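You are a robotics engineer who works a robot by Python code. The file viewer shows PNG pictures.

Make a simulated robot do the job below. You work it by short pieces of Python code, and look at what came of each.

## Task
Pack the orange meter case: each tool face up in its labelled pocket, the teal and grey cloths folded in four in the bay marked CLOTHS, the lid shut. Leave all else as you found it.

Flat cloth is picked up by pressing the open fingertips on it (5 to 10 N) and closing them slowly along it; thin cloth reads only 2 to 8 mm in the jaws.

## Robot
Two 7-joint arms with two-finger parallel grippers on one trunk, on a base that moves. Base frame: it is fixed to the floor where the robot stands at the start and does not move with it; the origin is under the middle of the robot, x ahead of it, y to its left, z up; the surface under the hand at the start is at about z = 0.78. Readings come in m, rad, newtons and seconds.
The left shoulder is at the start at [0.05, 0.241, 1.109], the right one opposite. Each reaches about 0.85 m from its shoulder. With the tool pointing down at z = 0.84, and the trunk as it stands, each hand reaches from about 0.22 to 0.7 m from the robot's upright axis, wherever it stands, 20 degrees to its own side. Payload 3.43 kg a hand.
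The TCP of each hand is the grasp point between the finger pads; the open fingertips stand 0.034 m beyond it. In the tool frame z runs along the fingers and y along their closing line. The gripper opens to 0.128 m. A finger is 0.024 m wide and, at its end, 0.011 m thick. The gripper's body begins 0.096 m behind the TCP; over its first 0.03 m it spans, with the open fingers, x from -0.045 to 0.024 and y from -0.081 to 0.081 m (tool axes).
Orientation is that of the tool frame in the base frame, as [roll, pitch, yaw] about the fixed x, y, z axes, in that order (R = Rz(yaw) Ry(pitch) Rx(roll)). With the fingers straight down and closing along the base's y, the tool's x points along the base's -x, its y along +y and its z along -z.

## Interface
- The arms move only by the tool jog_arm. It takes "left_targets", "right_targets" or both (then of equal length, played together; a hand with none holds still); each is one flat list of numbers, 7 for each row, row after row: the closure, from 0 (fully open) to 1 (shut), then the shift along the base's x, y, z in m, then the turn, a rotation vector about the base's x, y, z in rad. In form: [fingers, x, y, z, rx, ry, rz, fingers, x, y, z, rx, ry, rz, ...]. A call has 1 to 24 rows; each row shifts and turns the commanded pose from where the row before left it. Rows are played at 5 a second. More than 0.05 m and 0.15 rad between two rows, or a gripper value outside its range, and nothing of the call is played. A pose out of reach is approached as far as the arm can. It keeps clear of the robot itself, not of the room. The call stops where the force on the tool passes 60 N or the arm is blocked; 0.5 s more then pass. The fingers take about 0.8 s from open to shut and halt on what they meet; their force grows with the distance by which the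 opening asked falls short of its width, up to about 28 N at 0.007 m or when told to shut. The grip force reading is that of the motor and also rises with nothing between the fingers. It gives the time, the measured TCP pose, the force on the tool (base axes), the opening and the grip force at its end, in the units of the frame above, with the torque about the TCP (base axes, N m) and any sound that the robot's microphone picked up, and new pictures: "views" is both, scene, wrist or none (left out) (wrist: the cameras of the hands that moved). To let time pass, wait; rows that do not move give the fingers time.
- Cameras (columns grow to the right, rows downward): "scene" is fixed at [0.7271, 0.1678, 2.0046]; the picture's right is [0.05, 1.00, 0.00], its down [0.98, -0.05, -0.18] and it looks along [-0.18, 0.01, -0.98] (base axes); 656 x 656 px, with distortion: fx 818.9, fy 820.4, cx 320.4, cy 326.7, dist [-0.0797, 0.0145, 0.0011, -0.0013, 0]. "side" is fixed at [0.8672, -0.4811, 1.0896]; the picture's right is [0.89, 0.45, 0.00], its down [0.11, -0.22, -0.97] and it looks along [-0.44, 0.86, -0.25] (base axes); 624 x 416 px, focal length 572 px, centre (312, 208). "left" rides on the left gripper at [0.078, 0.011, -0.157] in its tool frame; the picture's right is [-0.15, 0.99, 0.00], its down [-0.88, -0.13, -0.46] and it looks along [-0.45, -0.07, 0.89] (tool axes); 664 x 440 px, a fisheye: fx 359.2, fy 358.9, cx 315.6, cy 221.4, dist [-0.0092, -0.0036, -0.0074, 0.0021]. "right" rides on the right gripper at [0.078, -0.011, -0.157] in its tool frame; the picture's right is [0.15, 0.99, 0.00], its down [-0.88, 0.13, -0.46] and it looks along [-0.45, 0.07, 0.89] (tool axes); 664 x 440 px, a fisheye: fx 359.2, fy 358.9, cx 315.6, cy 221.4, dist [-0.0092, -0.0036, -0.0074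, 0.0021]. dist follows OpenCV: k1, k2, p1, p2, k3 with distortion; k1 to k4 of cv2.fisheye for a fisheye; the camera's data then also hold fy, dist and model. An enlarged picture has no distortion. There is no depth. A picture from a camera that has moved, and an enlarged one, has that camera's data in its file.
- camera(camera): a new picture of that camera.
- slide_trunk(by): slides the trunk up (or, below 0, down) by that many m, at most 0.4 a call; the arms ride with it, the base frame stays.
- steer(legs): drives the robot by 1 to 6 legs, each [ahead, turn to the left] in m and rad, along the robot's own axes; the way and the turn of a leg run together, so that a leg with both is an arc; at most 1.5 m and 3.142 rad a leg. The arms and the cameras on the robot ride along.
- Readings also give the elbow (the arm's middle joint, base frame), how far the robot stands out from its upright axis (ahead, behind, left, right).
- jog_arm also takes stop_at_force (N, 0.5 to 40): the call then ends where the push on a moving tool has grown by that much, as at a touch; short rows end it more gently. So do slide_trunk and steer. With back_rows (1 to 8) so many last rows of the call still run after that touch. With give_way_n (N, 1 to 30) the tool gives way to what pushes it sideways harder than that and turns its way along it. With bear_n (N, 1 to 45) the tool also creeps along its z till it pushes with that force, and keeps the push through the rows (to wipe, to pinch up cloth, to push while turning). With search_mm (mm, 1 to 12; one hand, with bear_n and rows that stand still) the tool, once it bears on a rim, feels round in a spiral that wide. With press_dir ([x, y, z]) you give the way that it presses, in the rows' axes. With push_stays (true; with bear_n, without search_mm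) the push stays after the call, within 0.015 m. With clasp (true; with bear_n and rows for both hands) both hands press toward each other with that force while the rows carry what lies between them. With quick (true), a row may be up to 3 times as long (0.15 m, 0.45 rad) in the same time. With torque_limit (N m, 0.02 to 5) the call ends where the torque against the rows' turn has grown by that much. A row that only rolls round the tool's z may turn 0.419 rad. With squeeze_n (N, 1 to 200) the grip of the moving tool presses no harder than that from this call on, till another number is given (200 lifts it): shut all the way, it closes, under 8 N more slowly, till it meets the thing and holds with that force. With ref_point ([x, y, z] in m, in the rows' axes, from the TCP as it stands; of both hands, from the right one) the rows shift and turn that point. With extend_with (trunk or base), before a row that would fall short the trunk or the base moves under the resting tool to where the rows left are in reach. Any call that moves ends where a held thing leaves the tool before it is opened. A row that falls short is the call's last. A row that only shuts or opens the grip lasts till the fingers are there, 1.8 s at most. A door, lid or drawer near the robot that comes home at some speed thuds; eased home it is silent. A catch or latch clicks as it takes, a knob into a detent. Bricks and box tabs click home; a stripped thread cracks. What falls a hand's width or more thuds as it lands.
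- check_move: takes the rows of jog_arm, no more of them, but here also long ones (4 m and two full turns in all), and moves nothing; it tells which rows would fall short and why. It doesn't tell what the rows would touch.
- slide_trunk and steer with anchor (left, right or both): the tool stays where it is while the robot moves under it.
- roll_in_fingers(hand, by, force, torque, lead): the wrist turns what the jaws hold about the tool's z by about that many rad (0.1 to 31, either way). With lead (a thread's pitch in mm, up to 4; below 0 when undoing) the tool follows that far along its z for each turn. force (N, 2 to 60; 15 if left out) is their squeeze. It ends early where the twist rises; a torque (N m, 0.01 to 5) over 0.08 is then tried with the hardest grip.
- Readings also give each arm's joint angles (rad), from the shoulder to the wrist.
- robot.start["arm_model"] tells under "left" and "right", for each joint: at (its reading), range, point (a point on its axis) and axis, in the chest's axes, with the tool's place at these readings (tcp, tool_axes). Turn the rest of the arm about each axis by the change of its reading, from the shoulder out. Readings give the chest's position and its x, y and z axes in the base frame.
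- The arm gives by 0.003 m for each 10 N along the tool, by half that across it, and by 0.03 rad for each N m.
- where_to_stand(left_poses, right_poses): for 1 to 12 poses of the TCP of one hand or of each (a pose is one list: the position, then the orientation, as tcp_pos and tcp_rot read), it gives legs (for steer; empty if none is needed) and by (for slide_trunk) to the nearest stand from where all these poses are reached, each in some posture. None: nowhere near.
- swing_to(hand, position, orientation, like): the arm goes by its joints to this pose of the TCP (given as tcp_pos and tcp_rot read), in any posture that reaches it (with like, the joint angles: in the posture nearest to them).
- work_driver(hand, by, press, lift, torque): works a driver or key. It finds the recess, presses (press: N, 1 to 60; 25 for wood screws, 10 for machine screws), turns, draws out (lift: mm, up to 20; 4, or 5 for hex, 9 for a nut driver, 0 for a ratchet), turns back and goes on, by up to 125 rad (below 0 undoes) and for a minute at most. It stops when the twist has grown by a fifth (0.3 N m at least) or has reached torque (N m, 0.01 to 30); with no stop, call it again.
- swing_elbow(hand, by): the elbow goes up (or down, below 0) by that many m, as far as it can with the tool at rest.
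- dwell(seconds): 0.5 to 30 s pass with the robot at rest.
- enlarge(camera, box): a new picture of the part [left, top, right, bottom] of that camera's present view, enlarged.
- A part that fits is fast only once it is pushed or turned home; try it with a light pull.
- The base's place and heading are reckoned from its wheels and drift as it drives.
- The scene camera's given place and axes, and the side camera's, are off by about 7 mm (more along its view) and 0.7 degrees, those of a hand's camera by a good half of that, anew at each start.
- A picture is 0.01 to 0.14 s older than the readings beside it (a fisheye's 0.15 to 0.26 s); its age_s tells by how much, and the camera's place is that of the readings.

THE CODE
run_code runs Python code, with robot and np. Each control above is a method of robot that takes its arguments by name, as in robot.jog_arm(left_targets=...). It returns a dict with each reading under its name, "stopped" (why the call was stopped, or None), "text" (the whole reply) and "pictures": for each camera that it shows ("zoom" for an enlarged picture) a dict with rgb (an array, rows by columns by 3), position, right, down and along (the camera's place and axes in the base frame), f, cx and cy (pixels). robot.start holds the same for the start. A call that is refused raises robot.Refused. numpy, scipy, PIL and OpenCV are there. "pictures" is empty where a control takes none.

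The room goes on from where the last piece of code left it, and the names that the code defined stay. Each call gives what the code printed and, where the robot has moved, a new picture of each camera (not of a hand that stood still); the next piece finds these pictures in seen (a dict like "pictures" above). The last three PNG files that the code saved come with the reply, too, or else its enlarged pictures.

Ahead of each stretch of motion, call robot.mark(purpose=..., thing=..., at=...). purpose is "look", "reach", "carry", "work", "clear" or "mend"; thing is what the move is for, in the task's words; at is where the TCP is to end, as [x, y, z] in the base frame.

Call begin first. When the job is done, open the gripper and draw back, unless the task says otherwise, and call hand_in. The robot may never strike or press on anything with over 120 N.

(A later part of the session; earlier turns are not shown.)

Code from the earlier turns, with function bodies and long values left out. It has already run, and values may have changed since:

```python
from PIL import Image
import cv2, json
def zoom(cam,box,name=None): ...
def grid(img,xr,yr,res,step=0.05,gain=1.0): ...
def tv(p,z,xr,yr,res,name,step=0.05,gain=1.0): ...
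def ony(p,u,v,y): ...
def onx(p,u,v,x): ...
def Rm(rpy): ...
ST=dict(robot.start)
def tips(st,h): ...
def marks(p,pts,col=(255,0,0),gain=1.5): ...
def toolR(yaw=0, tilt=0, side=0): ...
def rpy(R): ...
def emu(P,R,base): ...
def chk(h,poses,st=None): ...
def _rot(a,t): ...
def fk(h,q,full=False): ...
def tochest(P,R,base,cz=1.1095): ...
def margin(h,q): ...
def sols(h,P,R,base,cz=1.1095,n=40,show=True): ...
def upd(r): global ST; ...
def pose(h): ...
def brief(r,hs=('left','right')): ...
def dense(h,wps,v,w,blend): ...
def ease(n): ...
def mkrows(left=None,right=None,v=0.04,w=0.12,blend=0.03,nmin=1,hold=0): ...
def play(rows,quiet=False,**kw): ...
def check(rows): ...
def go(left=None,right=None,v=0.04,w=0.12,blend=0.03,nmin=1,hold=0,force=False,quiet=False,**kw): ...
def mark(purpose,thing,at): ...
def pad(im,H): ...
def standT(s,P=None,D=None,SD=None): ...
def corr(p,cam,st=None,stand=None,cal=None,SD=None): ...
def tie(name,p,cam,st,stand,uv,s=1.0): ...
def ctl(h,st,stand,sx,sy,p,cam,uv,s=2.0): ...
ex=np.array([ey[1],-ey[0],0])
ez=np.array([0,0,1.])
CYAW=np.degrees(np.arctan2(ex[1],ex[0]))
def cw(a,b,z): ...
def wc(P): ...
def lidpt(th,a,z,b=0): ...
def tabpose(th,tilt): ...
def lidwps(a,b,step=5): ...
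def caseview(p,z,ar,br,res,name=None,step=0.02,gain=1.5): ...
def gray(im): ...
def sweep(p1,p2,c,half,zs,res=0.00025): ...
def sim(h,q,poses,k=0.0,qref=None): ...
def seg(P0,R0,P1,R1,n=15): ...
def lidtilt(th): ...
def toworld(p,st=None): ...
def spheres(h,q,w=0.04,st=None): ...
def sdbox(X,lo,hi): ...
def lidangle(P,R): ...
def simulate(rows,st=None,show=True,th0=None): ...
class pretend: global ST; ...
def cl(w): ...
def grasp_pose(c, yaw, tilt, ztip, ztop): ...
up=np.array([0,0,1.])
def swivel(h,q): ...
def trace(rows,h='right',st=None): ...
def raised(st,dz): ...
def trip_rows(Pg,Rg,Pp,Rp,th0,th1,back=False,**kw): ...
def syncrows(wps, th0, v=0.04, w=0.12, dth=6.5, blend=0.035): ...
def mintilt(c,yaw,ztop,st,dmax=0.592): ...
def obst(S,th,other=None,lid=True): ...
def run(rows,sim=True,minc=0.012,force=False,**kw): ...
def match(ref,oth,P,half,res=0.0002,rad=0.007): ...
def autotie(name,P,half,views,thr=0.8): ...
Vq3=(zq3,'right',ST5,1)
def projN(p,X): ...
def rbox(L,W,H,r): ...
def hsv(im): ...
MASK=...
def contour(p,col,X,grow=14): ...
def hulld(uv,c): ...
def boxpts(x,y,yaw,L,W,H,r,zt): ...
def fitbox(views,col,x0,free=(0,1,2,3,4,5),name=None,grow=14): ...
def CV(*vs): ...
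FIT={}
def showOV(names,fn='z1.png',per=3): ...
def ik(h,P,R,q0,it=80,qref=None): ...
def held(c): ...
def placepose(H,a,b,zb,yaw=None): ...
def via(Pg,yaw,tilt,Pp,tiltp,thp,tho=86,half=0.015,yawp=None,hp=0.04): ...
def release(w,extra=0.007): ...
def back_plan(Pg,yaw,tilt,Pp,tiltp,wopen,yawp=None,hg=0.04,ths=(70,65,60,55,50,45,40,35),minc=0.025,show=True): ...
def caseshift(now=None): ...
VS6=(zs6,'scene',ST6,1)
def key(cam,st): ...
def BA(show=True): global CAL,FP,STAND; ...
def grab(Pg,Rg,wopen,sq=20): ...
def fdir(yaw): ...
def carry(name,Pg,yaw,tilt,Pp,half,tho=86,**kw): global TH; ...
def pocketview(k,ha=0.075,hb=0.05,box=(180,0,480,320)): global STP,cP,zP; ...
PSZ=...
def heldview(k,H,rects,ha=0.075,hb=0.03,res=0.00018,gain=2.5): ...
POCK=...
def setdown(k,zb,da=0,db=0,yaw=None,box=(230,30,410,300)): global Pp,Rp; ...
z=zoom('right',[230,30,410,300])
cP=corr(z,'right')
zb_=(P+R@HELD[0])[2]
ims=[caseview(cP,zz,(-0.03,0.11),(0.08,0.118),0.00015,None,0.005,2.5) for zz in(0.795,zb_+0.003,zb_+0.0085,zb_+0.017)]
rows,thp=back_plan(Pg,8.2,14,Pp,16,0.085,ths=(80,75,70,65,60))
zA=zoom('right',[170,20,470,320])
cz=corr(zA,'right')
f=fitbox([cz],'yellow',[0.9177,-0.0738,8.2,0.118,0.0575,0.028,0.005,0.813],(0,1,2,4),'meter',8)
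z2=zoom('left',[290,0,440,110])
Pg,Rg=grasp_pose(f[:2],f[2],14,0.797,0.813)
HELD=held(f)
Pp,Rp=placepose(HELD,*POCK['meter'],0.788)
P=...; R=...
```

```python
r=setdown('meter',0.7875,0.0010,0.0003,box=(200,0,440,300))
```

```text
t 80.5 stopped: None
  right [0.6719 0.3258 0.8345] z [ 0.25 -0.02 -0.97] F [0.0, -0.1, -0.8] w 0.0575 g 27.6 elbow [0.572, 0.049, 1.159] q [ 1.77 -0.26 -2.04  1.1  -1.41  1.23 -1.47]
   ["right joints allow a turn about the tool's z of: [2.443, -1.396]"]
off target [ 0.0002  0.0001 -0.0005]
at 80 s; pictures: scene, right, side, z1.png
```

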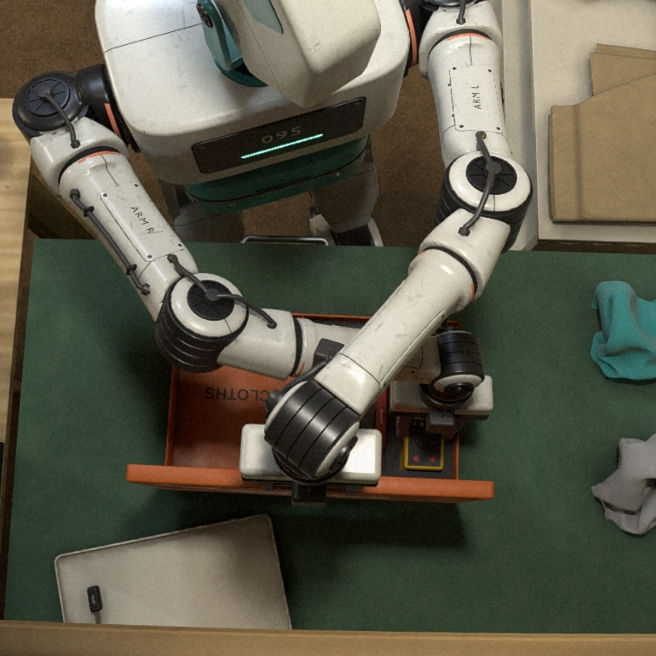

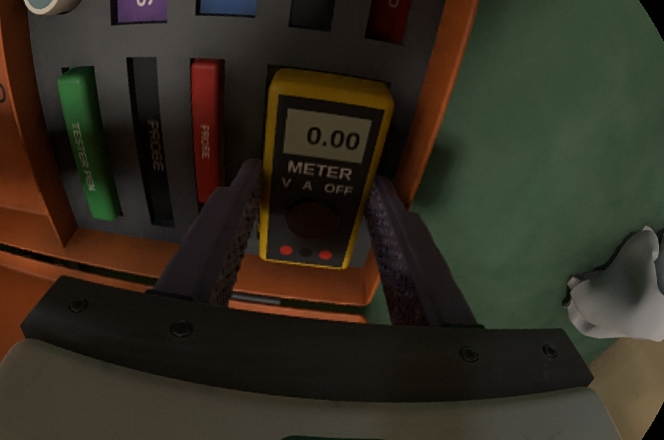

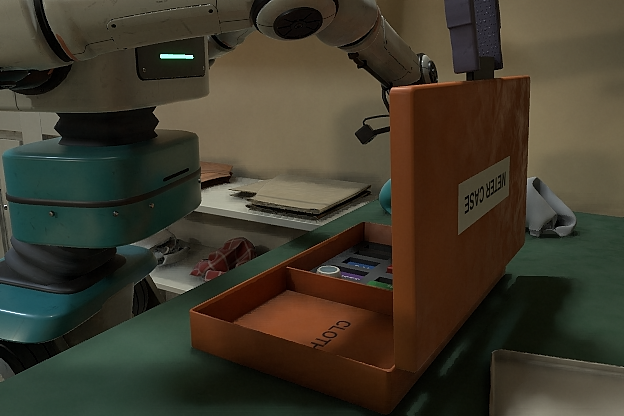

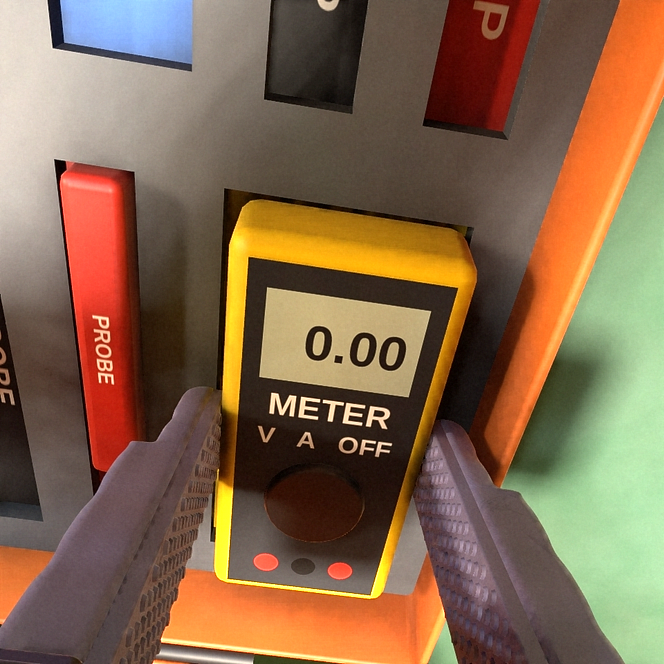

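```python
mark('clear','meter',Pp+0.04*up)
r=release(0.0575,0.006)
Pg,Rg=grasp_pose((0.9955,0.0635),1.7,28,0.7925,0.802)
rows,thp=back_plan(Pg,1.7,28,Pp,14,0.036,ths=(65,60,55,50,45,40,35))
mark('reach','9 V battery',Pg)
r=run(rows); TH=thp
zA=zoom('right',[230,70,430,270]); STA=dict(ST); cz=corr(zA,'right')
f=fitbox([cz],'blue',[0.9975,0.0635,1.7,0.048,0.0255,0.017,0.002,0.802],(0,1,2,3,4),'bat',12); showOV(['bat'],'z2.png')
tv(cz,0.802,(0.95,1.04),(0.03,0.13),0.00015,'z1.png',0.01,1.5);
```

```text
lid to 50 {'Rlid': (0.031, 'elbow', 1, 50)}
rows 27 ikerr 0.0 margin {'right': np.float64(0.17), 'left': np.float64(0.18)} {'Rlid': (0.023, 'finger', 14, 77), 'Rfan': (0.056, 'elbow', 12, 83), 'Rarm': (0.041, 'fore', 2, 86), 'Llshelf': (0.05, 'elbow', 26, 50)} elbowR [ 0.626 -0.1    1.125] elbowL [0.414 0.462 1.294]
t 87.9 stopped: None
  right [0.9864 0.0614 0.8684] z [ 0.46  0.02 -0.89] F [1.1, -1.7, -1.8] w 0.0365 g 0.0 elbow [0.626, -0.1, 1.125] q [ 1.65  0.25 -2.    0.67 -1.5   1.   -2.43]
  left [0.5805 0.1713 1.0565] z [ 0.35 -0.03 -0.94] F [-0.8, 1.3, 2.0] w 0.0798 g 16.9 elbow [0.452, 0.471, 1.229] q [ 1.96  0.24 -1.38  1.9  -1.46  1.63 -1.78]
   ["left joints allow a turn about the tool's z of: [1.222, -5.236]", "right joints allow a turn about the tool's z of: [5.411, -0.524]"]
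bat [0.9982 0.0626 1.12   0.0484 0.0259 0.017  0.002  0.802 ] med res 0.27
at 88 s; pictures: scene, right, left, side, z2.png, z1.png
```

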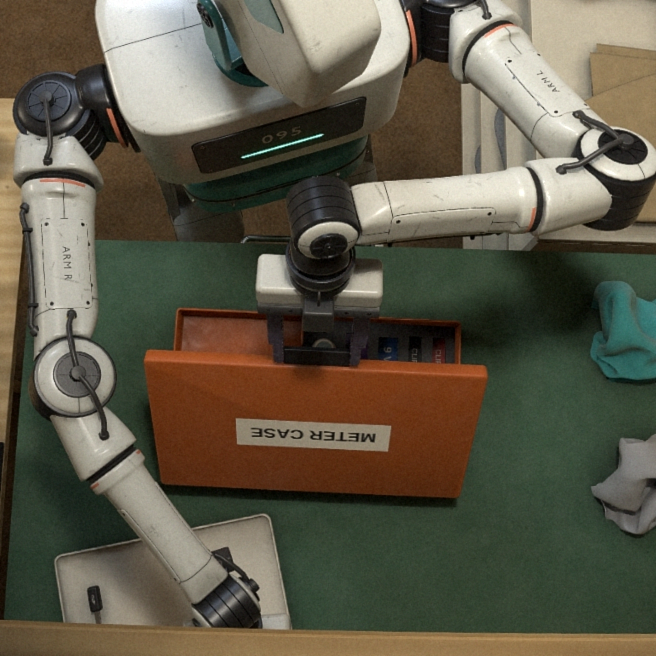

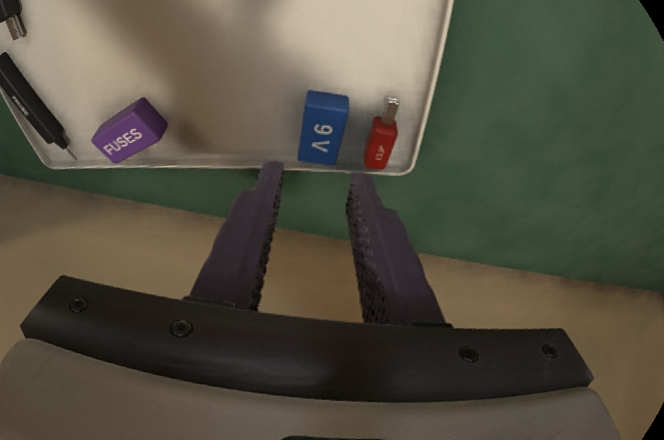

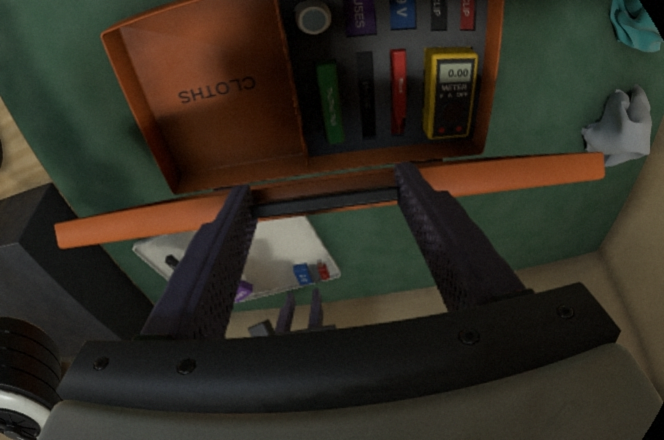

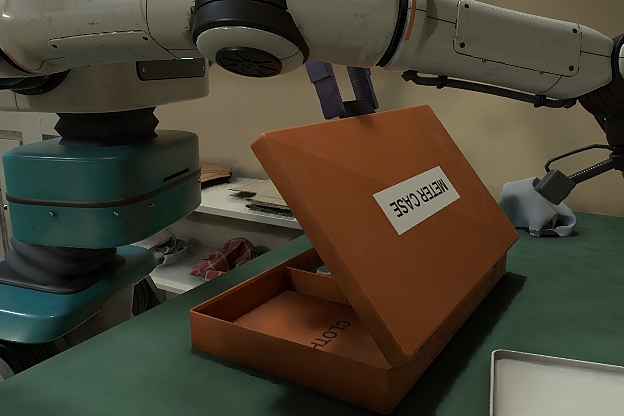

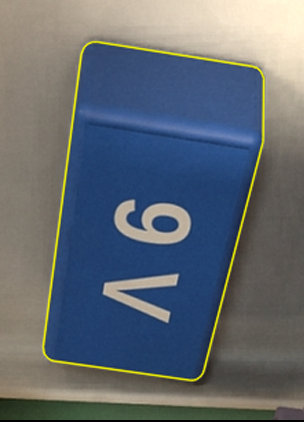

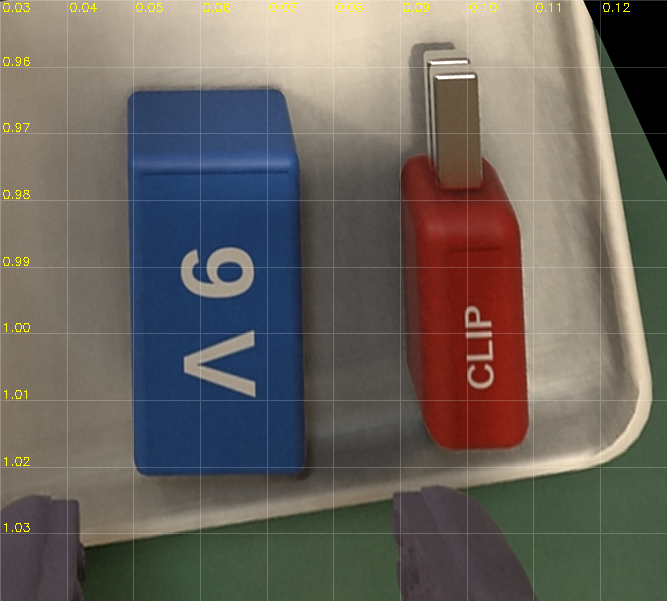

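```python
zF=zoom('right',[70,70,190,190]); cF=corr(zF,'right'); MASK['purple']=lambda h:(h[...,0]>128)&(h[...,0]<165)&(h[...,1]>50)
FIT['fuses']=fitbox([cF,corr(*Vq3)],'purple',[1.022,-0.075,-56,0.0555,0.0295,0.02,0.002,0.805],(0,1,2,3,4,5,7),'fuses',20); showOV(['fuses'],'z3.png')
Pg,Rg=grasp_pose(f[:2]-0.002*fdir(f[2]),f[2],28,0.7922,0.802)
r=grab(Pg,Rg,0.034,20)
HELD=held(f); print(HELD[0])
Pp,Rp=placepose(HELD,*POCK['bat'],0.788)
if 0.022<ST['right_width']<0.029:
    r=carry('9 V battery',Pg,f[2],28,Pp,0.015,tho=80); pocketview('bat'); heldview('bat',0.017,[(-0.024,0.024,0.026)],0.045,0.03,0.00013)
```

```text
fuses [  1.0155  -0.072  -55.93     0.0536   0.0284   0.0188   0.002    0.8092] med res 0.46
t 89.9 stopped: None
  right [0.9872 0.0633 0.8285] z [ 0.47  0.01 -0.88] F [1.1, 0.3, 1.4] w 0.025 g 15.6 elbow [0.625, -0.092, 1.1021] q [ 1.58  0.23 -2.01  0.63 -1.53  0.93 -2.4 ]
   ["right joints allow a turn about the tool's z of: [5.411, -0.524]"]
[ 0.011  -0.0011  0.0435]
rows 26 ikerr 0.0 margin {'right': np.float64(0.15), 'left': np.float64(0.31)} {'Rlid': (0.025, 'finger', 12, 73), 'Rarm': (0.04, 'elbow', 25, 80), 'Llshelf': (0.056, 'elbow', 5, 50)} elbowR [0.561 0.043 1.209] elbowL [0.46  0.369 1.265]
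t 97.2 stopped: None
  right [0.5526 0.2824 0.8705] z [ 0.46 -0.04 -0.89] F [0.7, -0.4, -1.7] w 0.025 g 16.4 elbow [0.553, 0.049, 1.217] q [ 1.98 -0.28 -1.94  1.7  -1.6   1.37 -0.85]
  left [0.7089 0.1603 1.1079] z [ 0.2  -0.01 -0.98] F [-1.4, -0.7, 0.7] w 0.0798 g 17.0 elbow [0.475, 0.376, 1.237] q [ 1.99 -0.08 -1.4   1.01 -1.42  1.76 -2.35]
   ["left joints allow a turn about the tool's z of: [0.524, -5.411]", "right joints allow a turn about the tool's z of: [3.84, -1.222]"]
held centre in case frame [-0.0707  0.1068  0.8269] yaw -0.05 up [0.011 0.004 1.   ]
at 97 s; pictures: scene, right, left, side, z3.png, z1.png, z2.png
```

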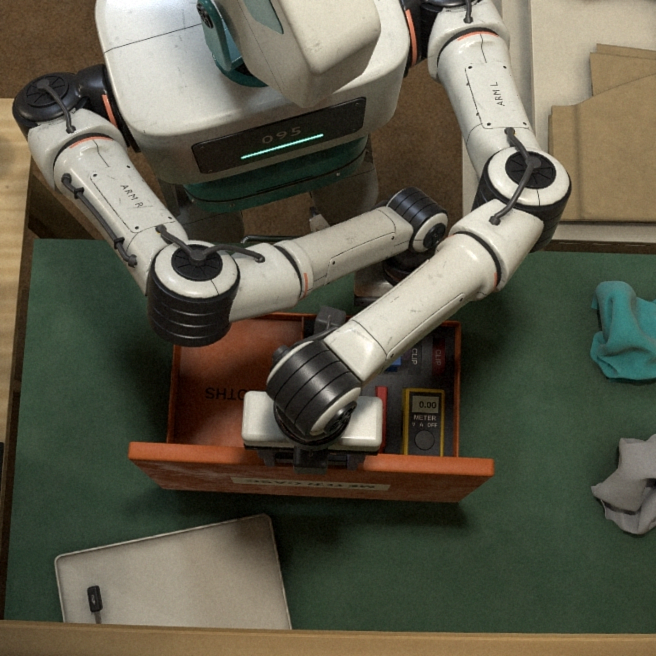

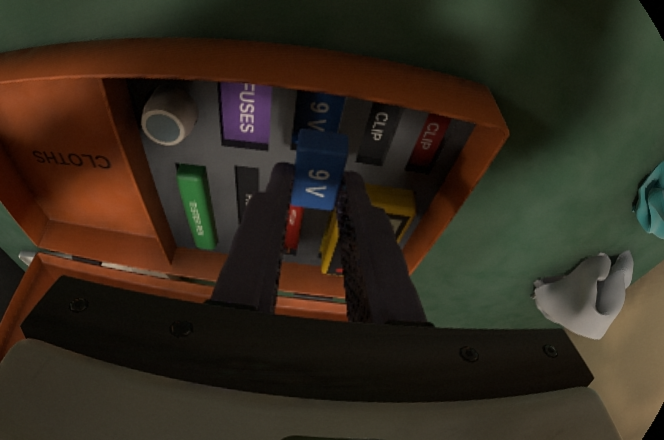

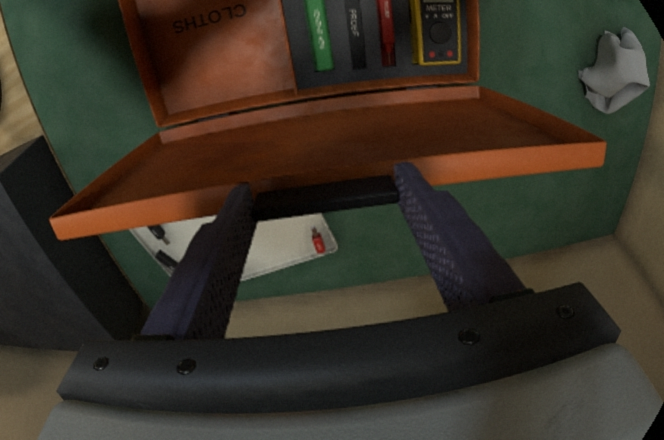

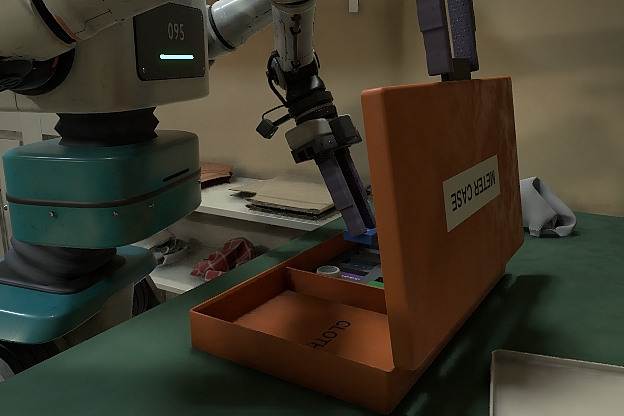

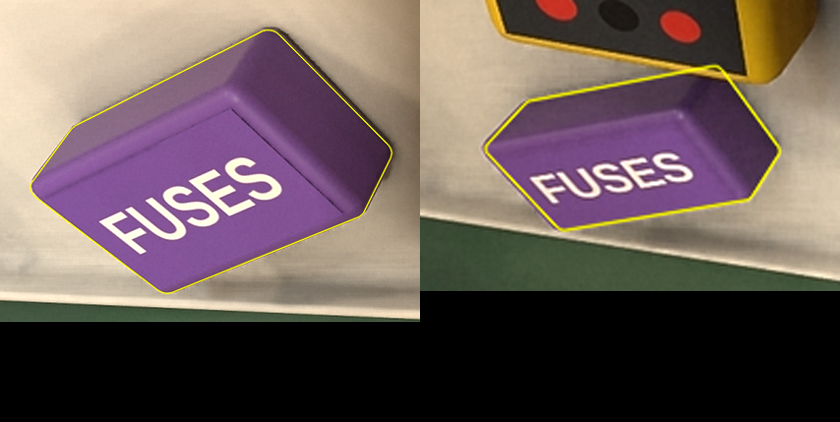

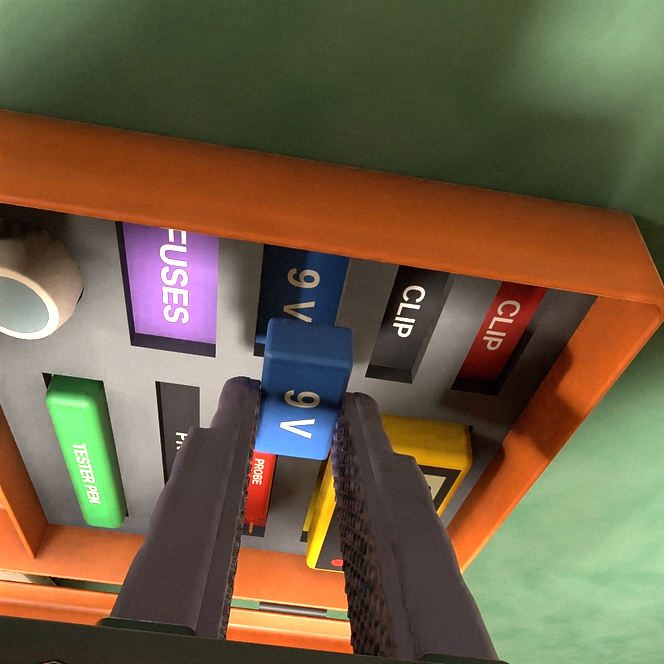

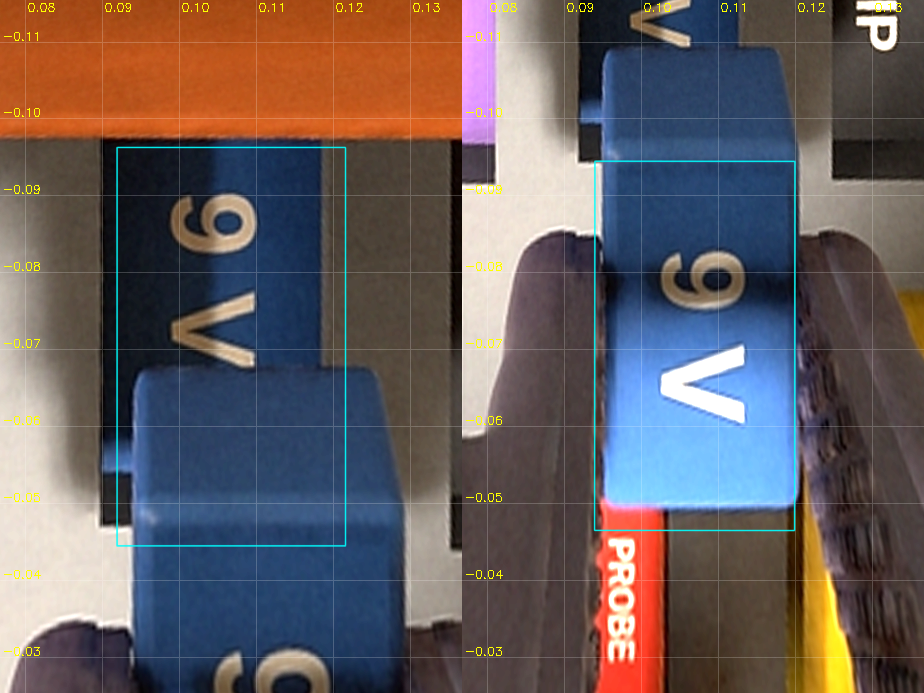

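```python
caseshift()
zs9=zoom('scene',[380,330,470,460]); zs9c=corr(zs9,'scene')
print(match(corr(*VS6),zs9c,cw(*POCK['rclip'],0.785),(0.012,0.006))[0]-cw(*POCK['rclip'],0.785))
i1=caseview(cP,0.7945,(-0.11,0.0),(0.03,0.21),0.0002,None,0.01,2.2)
for k in('fuses','bat','bclip','rclip'):
    a,b=POCK[k]; L,W=PSZ[k]; cv2.rectangle(i1,(int((b-W/2-0.03)/0.0002),int((a-L/2+0.11)/0.0002)),(int((b+W/2-0.03)/0.0002),int((a+L/2+0.11)/0.0002)),(0,255,255),1)
Image.fromarray(i1).save('z1.png')
```

```text
[('scene', 0.34, [7.9, 10.4]), ('scene', 0.64, [0.5, -0.5]), ('side', 0.99, [-0.1, -0.5])]
[ 0.0005 -0.0005  0.    ]
at 97 s; pictures: z1.png
```

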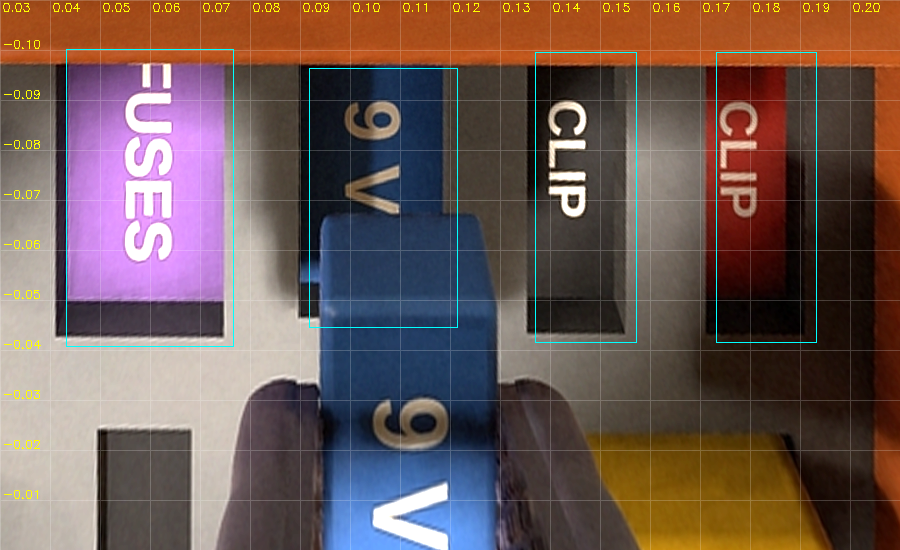

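```python
r=setdown('bat',0.788,-0.0008,-0.0028,box=(250,70,400,250))
```

```text
t 99.3 stopped: None
  right [0.5516 0.2795 0.831 ] z [ 0.47 -0.04 -0.88] F [1.1, 0.3, 1.0] w 0.025 g 17.1 elbow [0.561, 0.055, 1.184] q [ 1.86 -0.29 -1.99  1.7  -1.72  1.38 -0.79]
   ["right joints allow a turn about the tool's z of: [4.014, -0.175]"]
off target [ 0.0003  0.0001 -0.0005]
at 99 s; pictures: scene, right, side, z1.png
```

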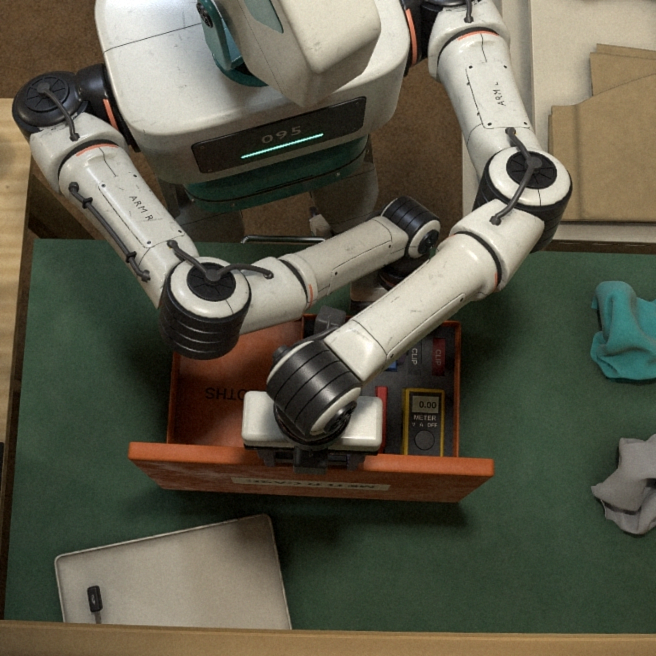

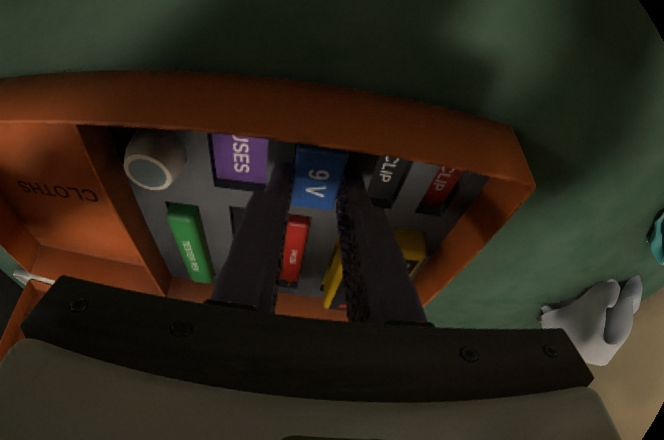

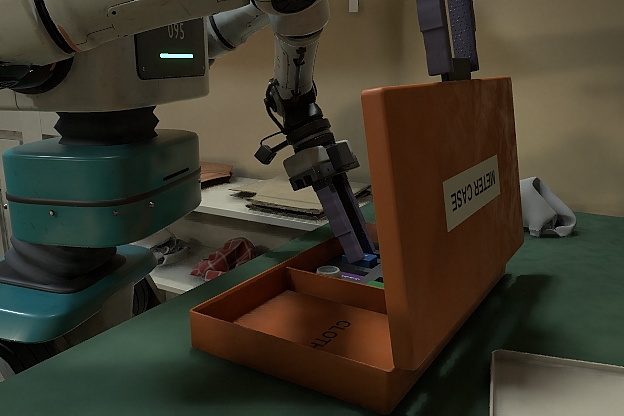

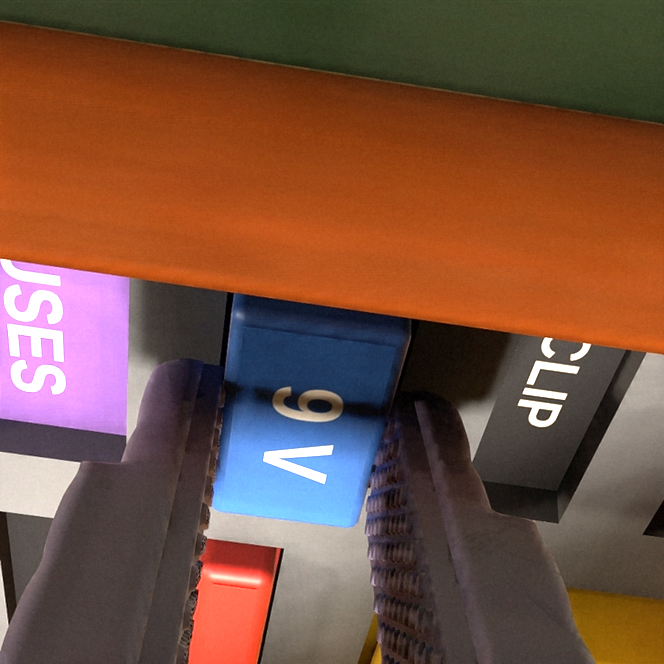

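```python
mark('clear','9 V battery',Pp+0.04*up)
r=release(0.025,0.007)
Pg,Rg=grasp_pose((0.995,0.0995),2.7,31,0.7925,0.802)
rows,thp=back_plan(Pg,2.7,31,Pp,28,0.028,ths=(55,50,45,40,35))
mark('reach','red clip',Pg)
r=run(rows); TH=thp
zA=zoom('right',[250,70,400,220]); STA=dict(ST); cz=corr(zA,'right')
f=fitbox([cz],'red',[1.001,0.1015,2.7,0.035,0.016,0.017,0.0035,0.802],(0,1,2,3,4),'rclip',12); showOV(['rclip'],'z2.png')
Image.fromarray(np.hstack([tv(cz,zz,(0.95,1.04),(0.075,0.14),0.00015,'z1.png',0.01,1.5) for zz in(0.802,0.797,0.7935)])).save('z1.png')
z2=zoom('left',[290,0,490,150]); Image.fromarray(marks(z2,[],gain=2.5)).save('z3.png')
```

```text
lid to 45 {'Rlid': (0.038, 'elbow', 0, 45), 'Llshelf': (0.041, 'elbow', 0, 45)}
rows 26 ikerr 0.0 margin {'right': np.float64(0.14), 'left': np.float64(0.29)} {'Rlid': (0.019, 'finger', 12, 75), 'Rfan': (0.044, 'elbow', 11, 77), 'Rarm': (0.044, 'elbow', 0, 80), 'Llshelf': (0.041, 'elbow', 20, 45)} elbowR [ 0.624 -0.081  1.123] elbowL [0.419 0.471 1.283]
t 106.3 stopped: None
  right [0.984  0.0973 0.8683] z [ 0.52  0.03 -0.86] F [-0.7, -1.2, 0.7] w 0.029 g 0.0 elbow [0.625, -0.087, 1.119] q [ 1.62  0.21 -1.94  0.7  -1.66  0.98 -2.33]
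  left [0.5627 0.1728 1.041 ] z [ 0.37 -0.03 -0.93] F [-0.3, 0.0, 3.7] w 0.0798 g 17.0 elbow [0.451, 0.478, 1.224] q [ 1.94  0.26 -1.38  2.01 -1.5   1.61 -1.7 ]
   ["left joints allow a turn about the tool's z of: [1.222, -4.712]", "right joints allow a turn about the tool's z of: [5.236, -0.698]"]
rclip [1.0017 0.102  2.2005 0.0355 0.0156 0.017  0.0035 0.802 ] med res 0.44
at 106 s; pictures: scene, right, left, side, z2.png, z1.png, z3.png
```

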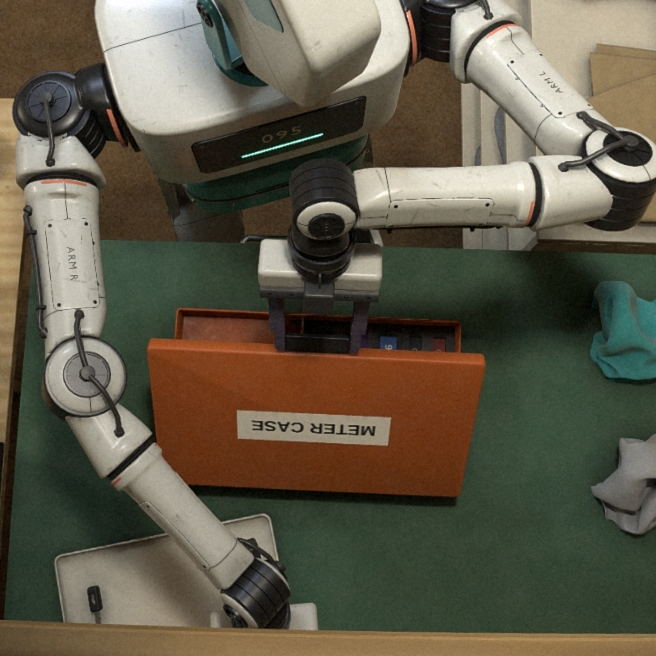

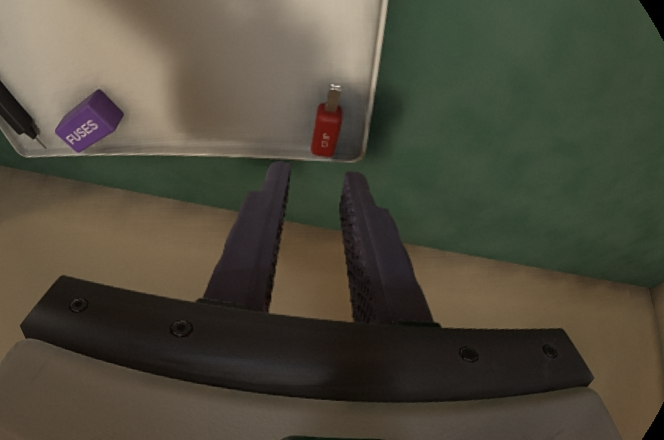

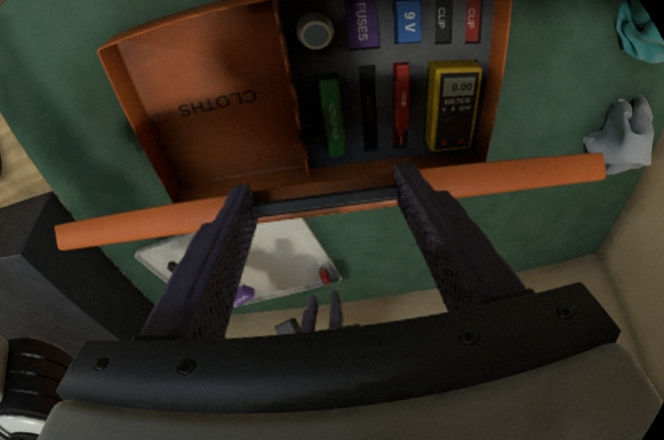

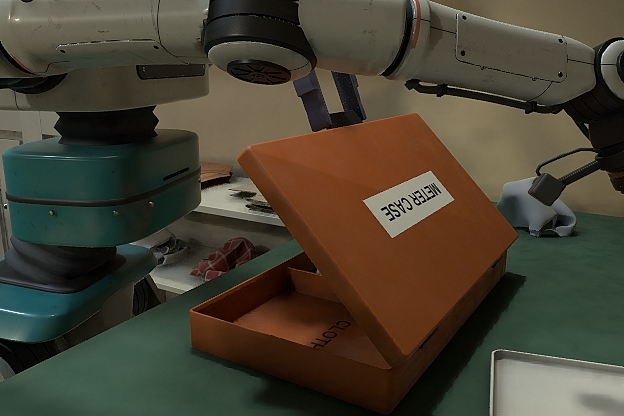

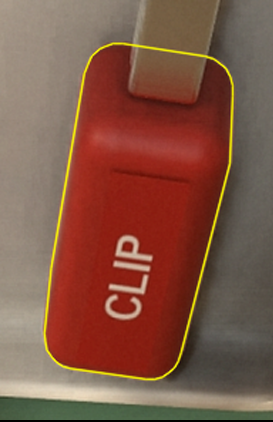

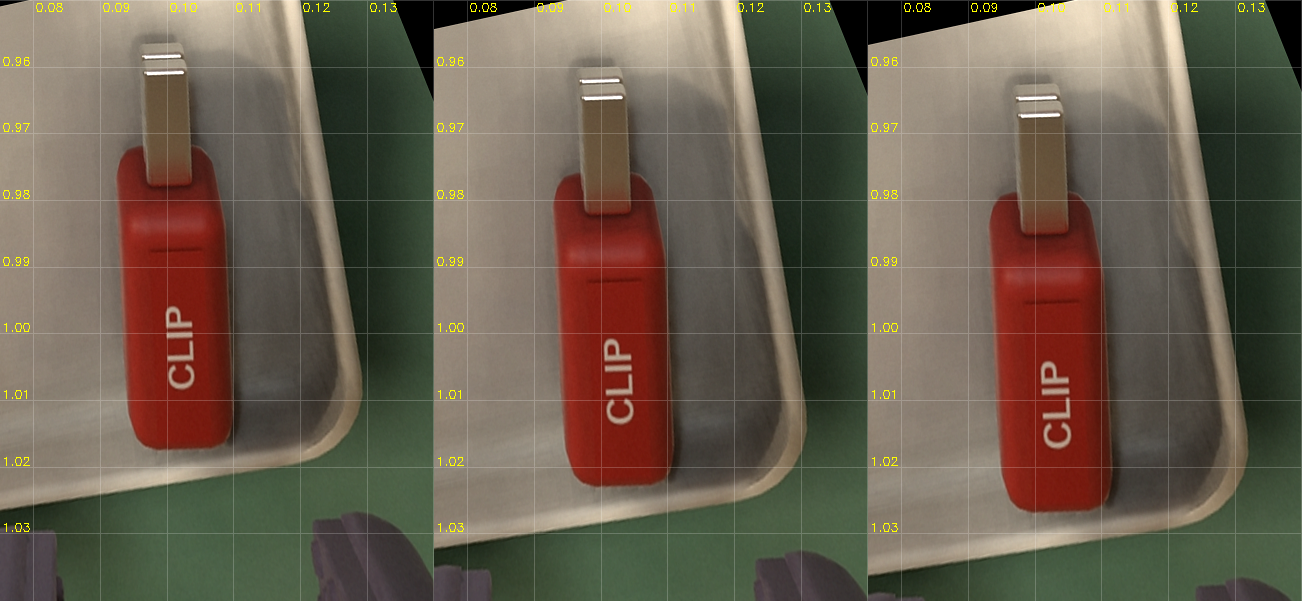

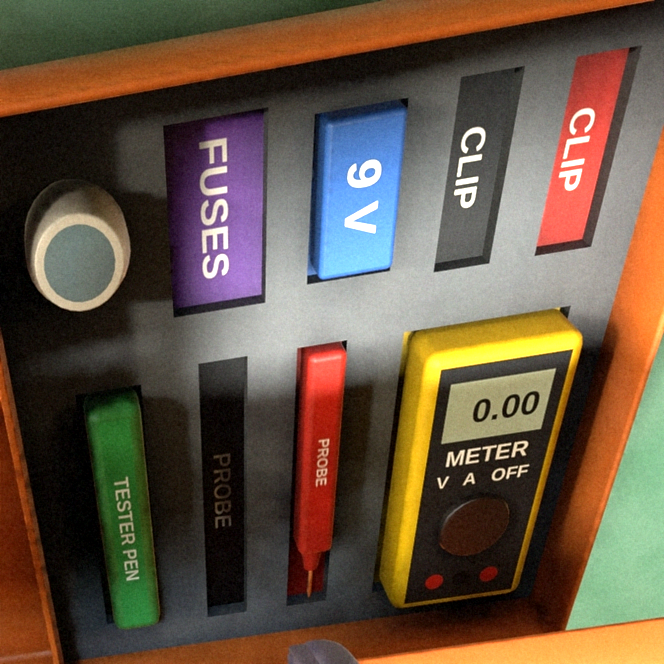

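```python
def held(c):
    P,R=pose('right'); h=R.T@(np.array([c[0],c[1],c[7]-c[5]])-P); h[1]=0
    return h, R.T@_rot(ez,np.radians(c[2]))
Pg,Rg=grasp_pose((0.9975,0.1008),2.2,31,0.7922,0.802)
r=grab(Pg,Rg,0.024,18)
HELD=held([*(f[:2]-0.009*fdir(f[2])),f[2],0.054,0.016,0.017,0,0.802]); print(HELD[0])
Pp,Rp=placepose(HELD,*POCK['rclip'],0.788)
if 0.012<ST['right_width']<0.019:
    r=carry('red clip',Pg,f[2],31,Pp,0.01,tho=82); pocketview('rclip'); heldview('rclip',0.017,[(-0.009,0.027,0.016),(0.009-0.006,0.009+0.006,0.004)],0.045,0.03,0.00013)
```

```text
t 108.3 stopped: None
  right [0.9876 0.1016 0.8276] z [ 0.51  0.02 -0.86] F [-0.5, 0.3, 0.4] w 0.015 g 17.3 elbow [0.621, -0.066, 1.091] q [ 1.53  0.14 -1.94  0.56 -1.66  0.93 -2.37]
   ["right joints allow a turn about the tool's z of: [5.411, -0.524]"]
[0.0176 0.     0.0391]
rows 28 ikerr 0.0095 margin {'right': np.float64(0.0), 'left': np.float64(0.27)} {'Rlid': (0.024, 'finger', 13, 76), 'Rarm': (0.034, 'elbow', 25, 82), 'Llshelf': (0.052, 'elbow', 5, 45)} elbowR [0.547 0.086 1.146] elbowL [0.461 0.356 1.266]
CHECK: right hand would fall short: row 14 (row 14: the arm would meet the robot's body; short by 0.043 m and 0.0 rad; no clear posture reaches the last pose from here; with extend_with the robot looks for a place from which the rows are in reach)
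Traceback (most recent call last):
  File "code57", line 10, in <module>
    r=carry('red clip',Pg,f[2],31,Pp,0.01,tho=82); pocketview('rclip'); heldview('rclip',0.017,[(-0.009,0.027,0.016),(0.009-0.006,0.009+0.006,0.004)],0.045,0.03,0.00013)
  File "code45", line 13, in carry
    rows=syncrows(via(Pg,yaw,tilt,Pp,tilt,TH,tho,half=half,**kw),TH); mark('carry',name,Pp); r=run(rows); TH=tho; return r
                                                                                               ~~~^^^^^^
  File "code29", line 23, in run
    if not force: raise RuntimeError('not in reach')
                  ^^^^^^^^^^^^^^^^^^^^^^^^^^^^^^^^^^
RuntimeError: not in reach
at 108 s; pictures: scene, right, side
```

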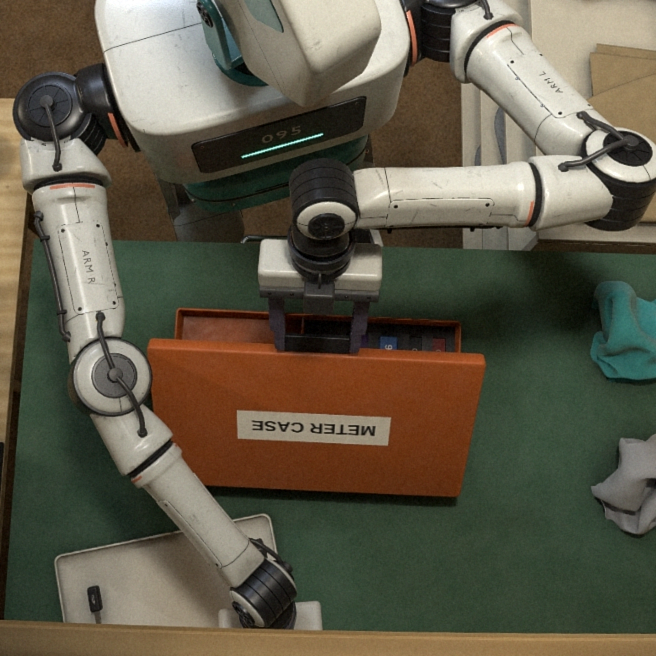

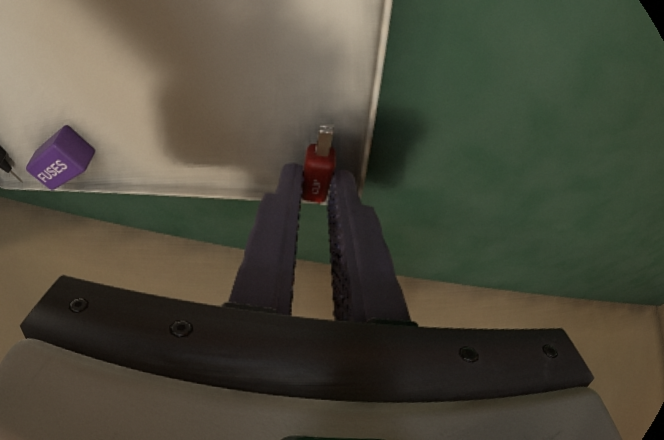

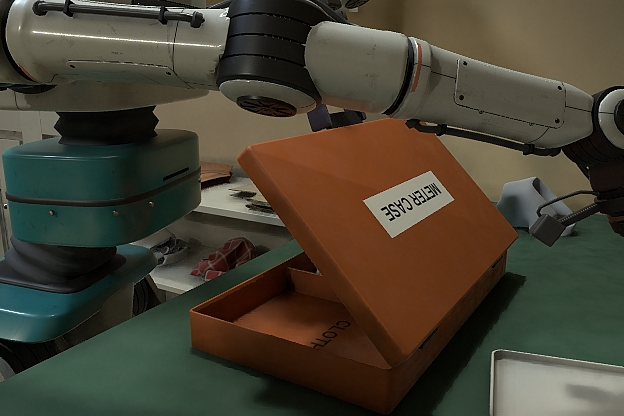

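```python
def placetilt(k,tilt,zb,da=0,db=0):
    # hand at another lean; the clip's far lower edge stays at the same spot
    a,b=POCK[k]; R=toolR(CYAW,tilt); Rt=R@HELD[1]; e=np.array([0.027-0.0035,0,0.0035])
    return cw(a+da+e[0],b+db,zb+e[2])-Rt@e-R@HELD[0],R
for t in(28,25,22,19,16):
    P,R=placetilt('rclip',t,0.787); print(t,P)
    v=via(Pg,f[2],31,P,t,TH,82,half=0.01)+[(P,R,None,None)]
    rows=syncrows(v,TH); simulate(rows); print(check(rows))
```

```text
28 [0.5668 0.3569 0.831 ]
rows 29 ikerr 0.006 margin {'right': np.float64(0.0), 'left': np.float64(0.27)} {'Rlid': (0.024, 'finger', 13, 76), 'Rarm': (0.035, 'elbow', 25, 82), 'Llshelf': (0.052, 'elbow', 5, 45)} elbowR [0.549 0.086 1.115] elbowL [0.461 0.356 1.266]
right hand would fall short: row 14, 15 (row 14: the arm would meet the robot's body; short by 0.037 m and 0.0 rad; no clear posture reaches the last pose from here; it does with the tool turned by [0.454, -0.035, 0.244] rad about the base axes; with extend_with the robot looks for a place from which the rows are in reach)
25 [0.5689 0.3567 0.8324]
rows 29 ikerr 0.0 margin {'right': np.float64(0.0), 'left': np.float64(0.27)} {'Rlid': (0.024, 'finger', 13, 76), 'Rarm': (0.037, 'elbow', 26, 82), 'Llshelf': (0.052, 'elbow', 5, 45)} elbowR [0.551 0.084 1.129] elbowL [0.461 0.356 1.266]
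right hand would fall short: row 14, 15 (row 14: the arm would meet the robot's body; short by 0.028 m and 0.0 rad; no clear posture reaches the last pose from here; it does with the tool turned by [0.471, -0.035, 0.227] rad about the base axes; with extend_with the robot looks for a place from which the rows are in reach)
22 [0.5711 0.3566 0.8336]
rows 29 ikerr 0.0 margin {'right': np.float64(0.02), 'left': np.float64(0.27)} {'Rlid': (0.024, 'finger', 13, 76), 'Rarm': (0.037, 'elbow', 26, 82), 'Llshelf': (0.052, 'elbow', 5, 45)} elbowR [0.553 0.08  1.135] elbowL [0.461 0.356 1.266]
right hand would fall short: row 14, 15 (row 14: the arm would meet the robot's body; short by 0.019 m and 0.0 rad; no clear posture reaches the last pose from here; it does with the tool turned by [0.489, -0.052, 0.192] rad about the base axes; with extend_with the robot looks for a place from which the rows are in reach)
19 [0.5734 0.3564 0.8347]
rows 29 ikerr 0.0 margin {'right': np.float64(0.03), 'left': np.float64(0.27)} {'Rlid': (0.024, 'finger', 13, 76), 'Rarm': (0.035, 'fore', 24, 82), 'Llshelf': (0.052, 'elbow', 5, 45)} elbowR [0.556 0.076 1.14 ] elbowL [0.461 0.356 1.266]
right hand would fall short: row 14, 15 (row 14: the arm would meet the robot's body; short by 0.017 m and 0.0 rad; no clear posture reaches the last pose from here; it does with the tool turned by [0.489, -0.052, 0.175] rad about the base axes; with extend_with the robot looks for a place from which the rows are in reach)
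16 [0.5758 0.3562 0.8357]
rows 29 ikerr 0.0 margin {'right': np.float64(0.05), 'left': np.float64(0.27)} {'Rlid': (0.024, 'finger', 13, 76), 'Rarm': (0.032, 'fore', 24, 82), 'Llshelf': (0.052, 'elbow', 5, 45)} elbowR [0.558 0.072 1.143] elbowL [0.461 0.356 1.266]
right hand would fall short: row 14, 15 (row 14: the arm would meet the robot's body; short by 0.009 m and 0.0 rad; no clear posture reaches the last pose from here; it does with the tool turned by [0.506, -0.052, 0.14] rad about the base axes; with extend_with the robot looks for a place from which the rows are in reach)
at 108 s; pictures: scene, side
```

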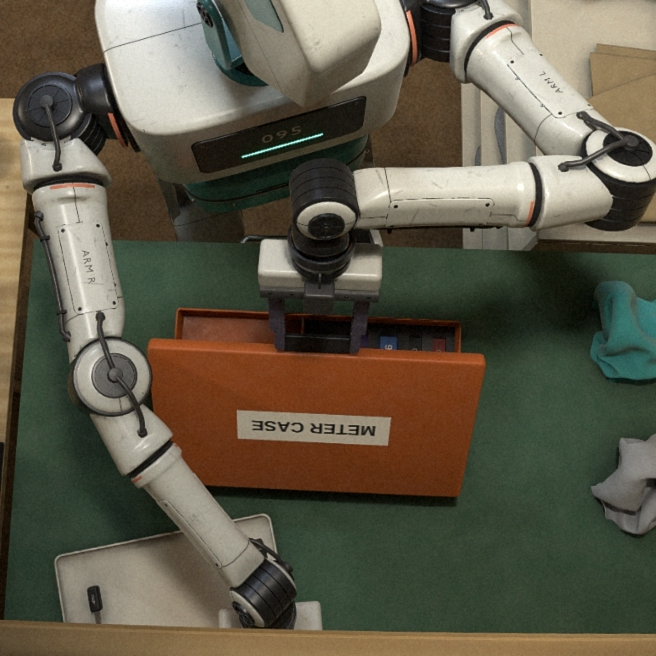

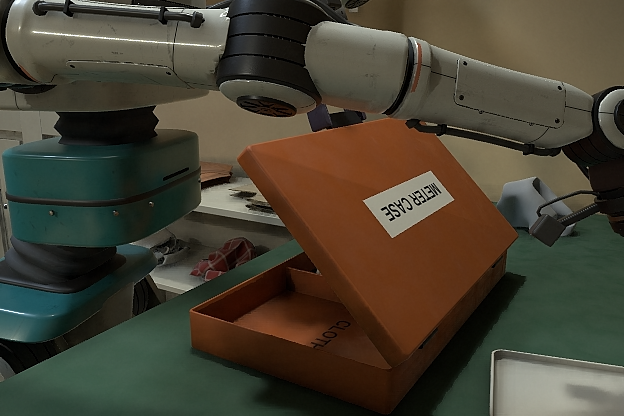

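```python
def lidtilt(th): return float(np.interp(th,[0,45,85,112],[10,22,14,26]))
Pw=np.array([0.60,0.10,0.90])
v=via(Pg,f[2],31,Pw,20,TH,92,half=0.01)[:5]+[(Pw,toolR(CYAW-9,24),None,94)]
rows=syncrows(v,TH)
mark('carry','red clip',Pw)
r=run(rows); TH=94
def lid_seen():
    z=zoom('side',[340,40,560,400]); return z
```

```text
rows 23 ikerr 0.0 margin {'right': np.float64(0.2), 'left': np.float64(0.19)} {'Rlid': (0.025, 'finger', 13, 77), 'Llshelf': (0.052, 'elbow', 5, 45)} elbowR [ 0.587 -0.131  1.261] elbowL [0.475 0.335 1.24 ]
t 113.4 stopped: None
  right [0.5998 0.1006 0.8993] z [ 0.4  -0.09 -0.91] F [0.5, -1.7, 0.1] w 0.015 g 17.3 elbow [0.597, -0.135, 1.239] q [ 2.05  0.34 -1.98  2.22 -1.66  1.4  -0.81]
  left [0.7687 0.1552 1.1074] z [ 0.31 -0.03 -0.95] F [-2.6, -0.8, -1.3] w 0.0798 g 17.6 elbow [0.479, 0.343, 1.231] q [ 1.98 -0.18 -1.43  0.77 -1.52  1.65 -2.5 ]
   ["left joints allow a turn about the tool's z of: [0.524, -5.411]", "right joints allow a turn about the tool's z of: [3.84, -2.094]"]
at 113 s; pictures: scene, right, left, side
```

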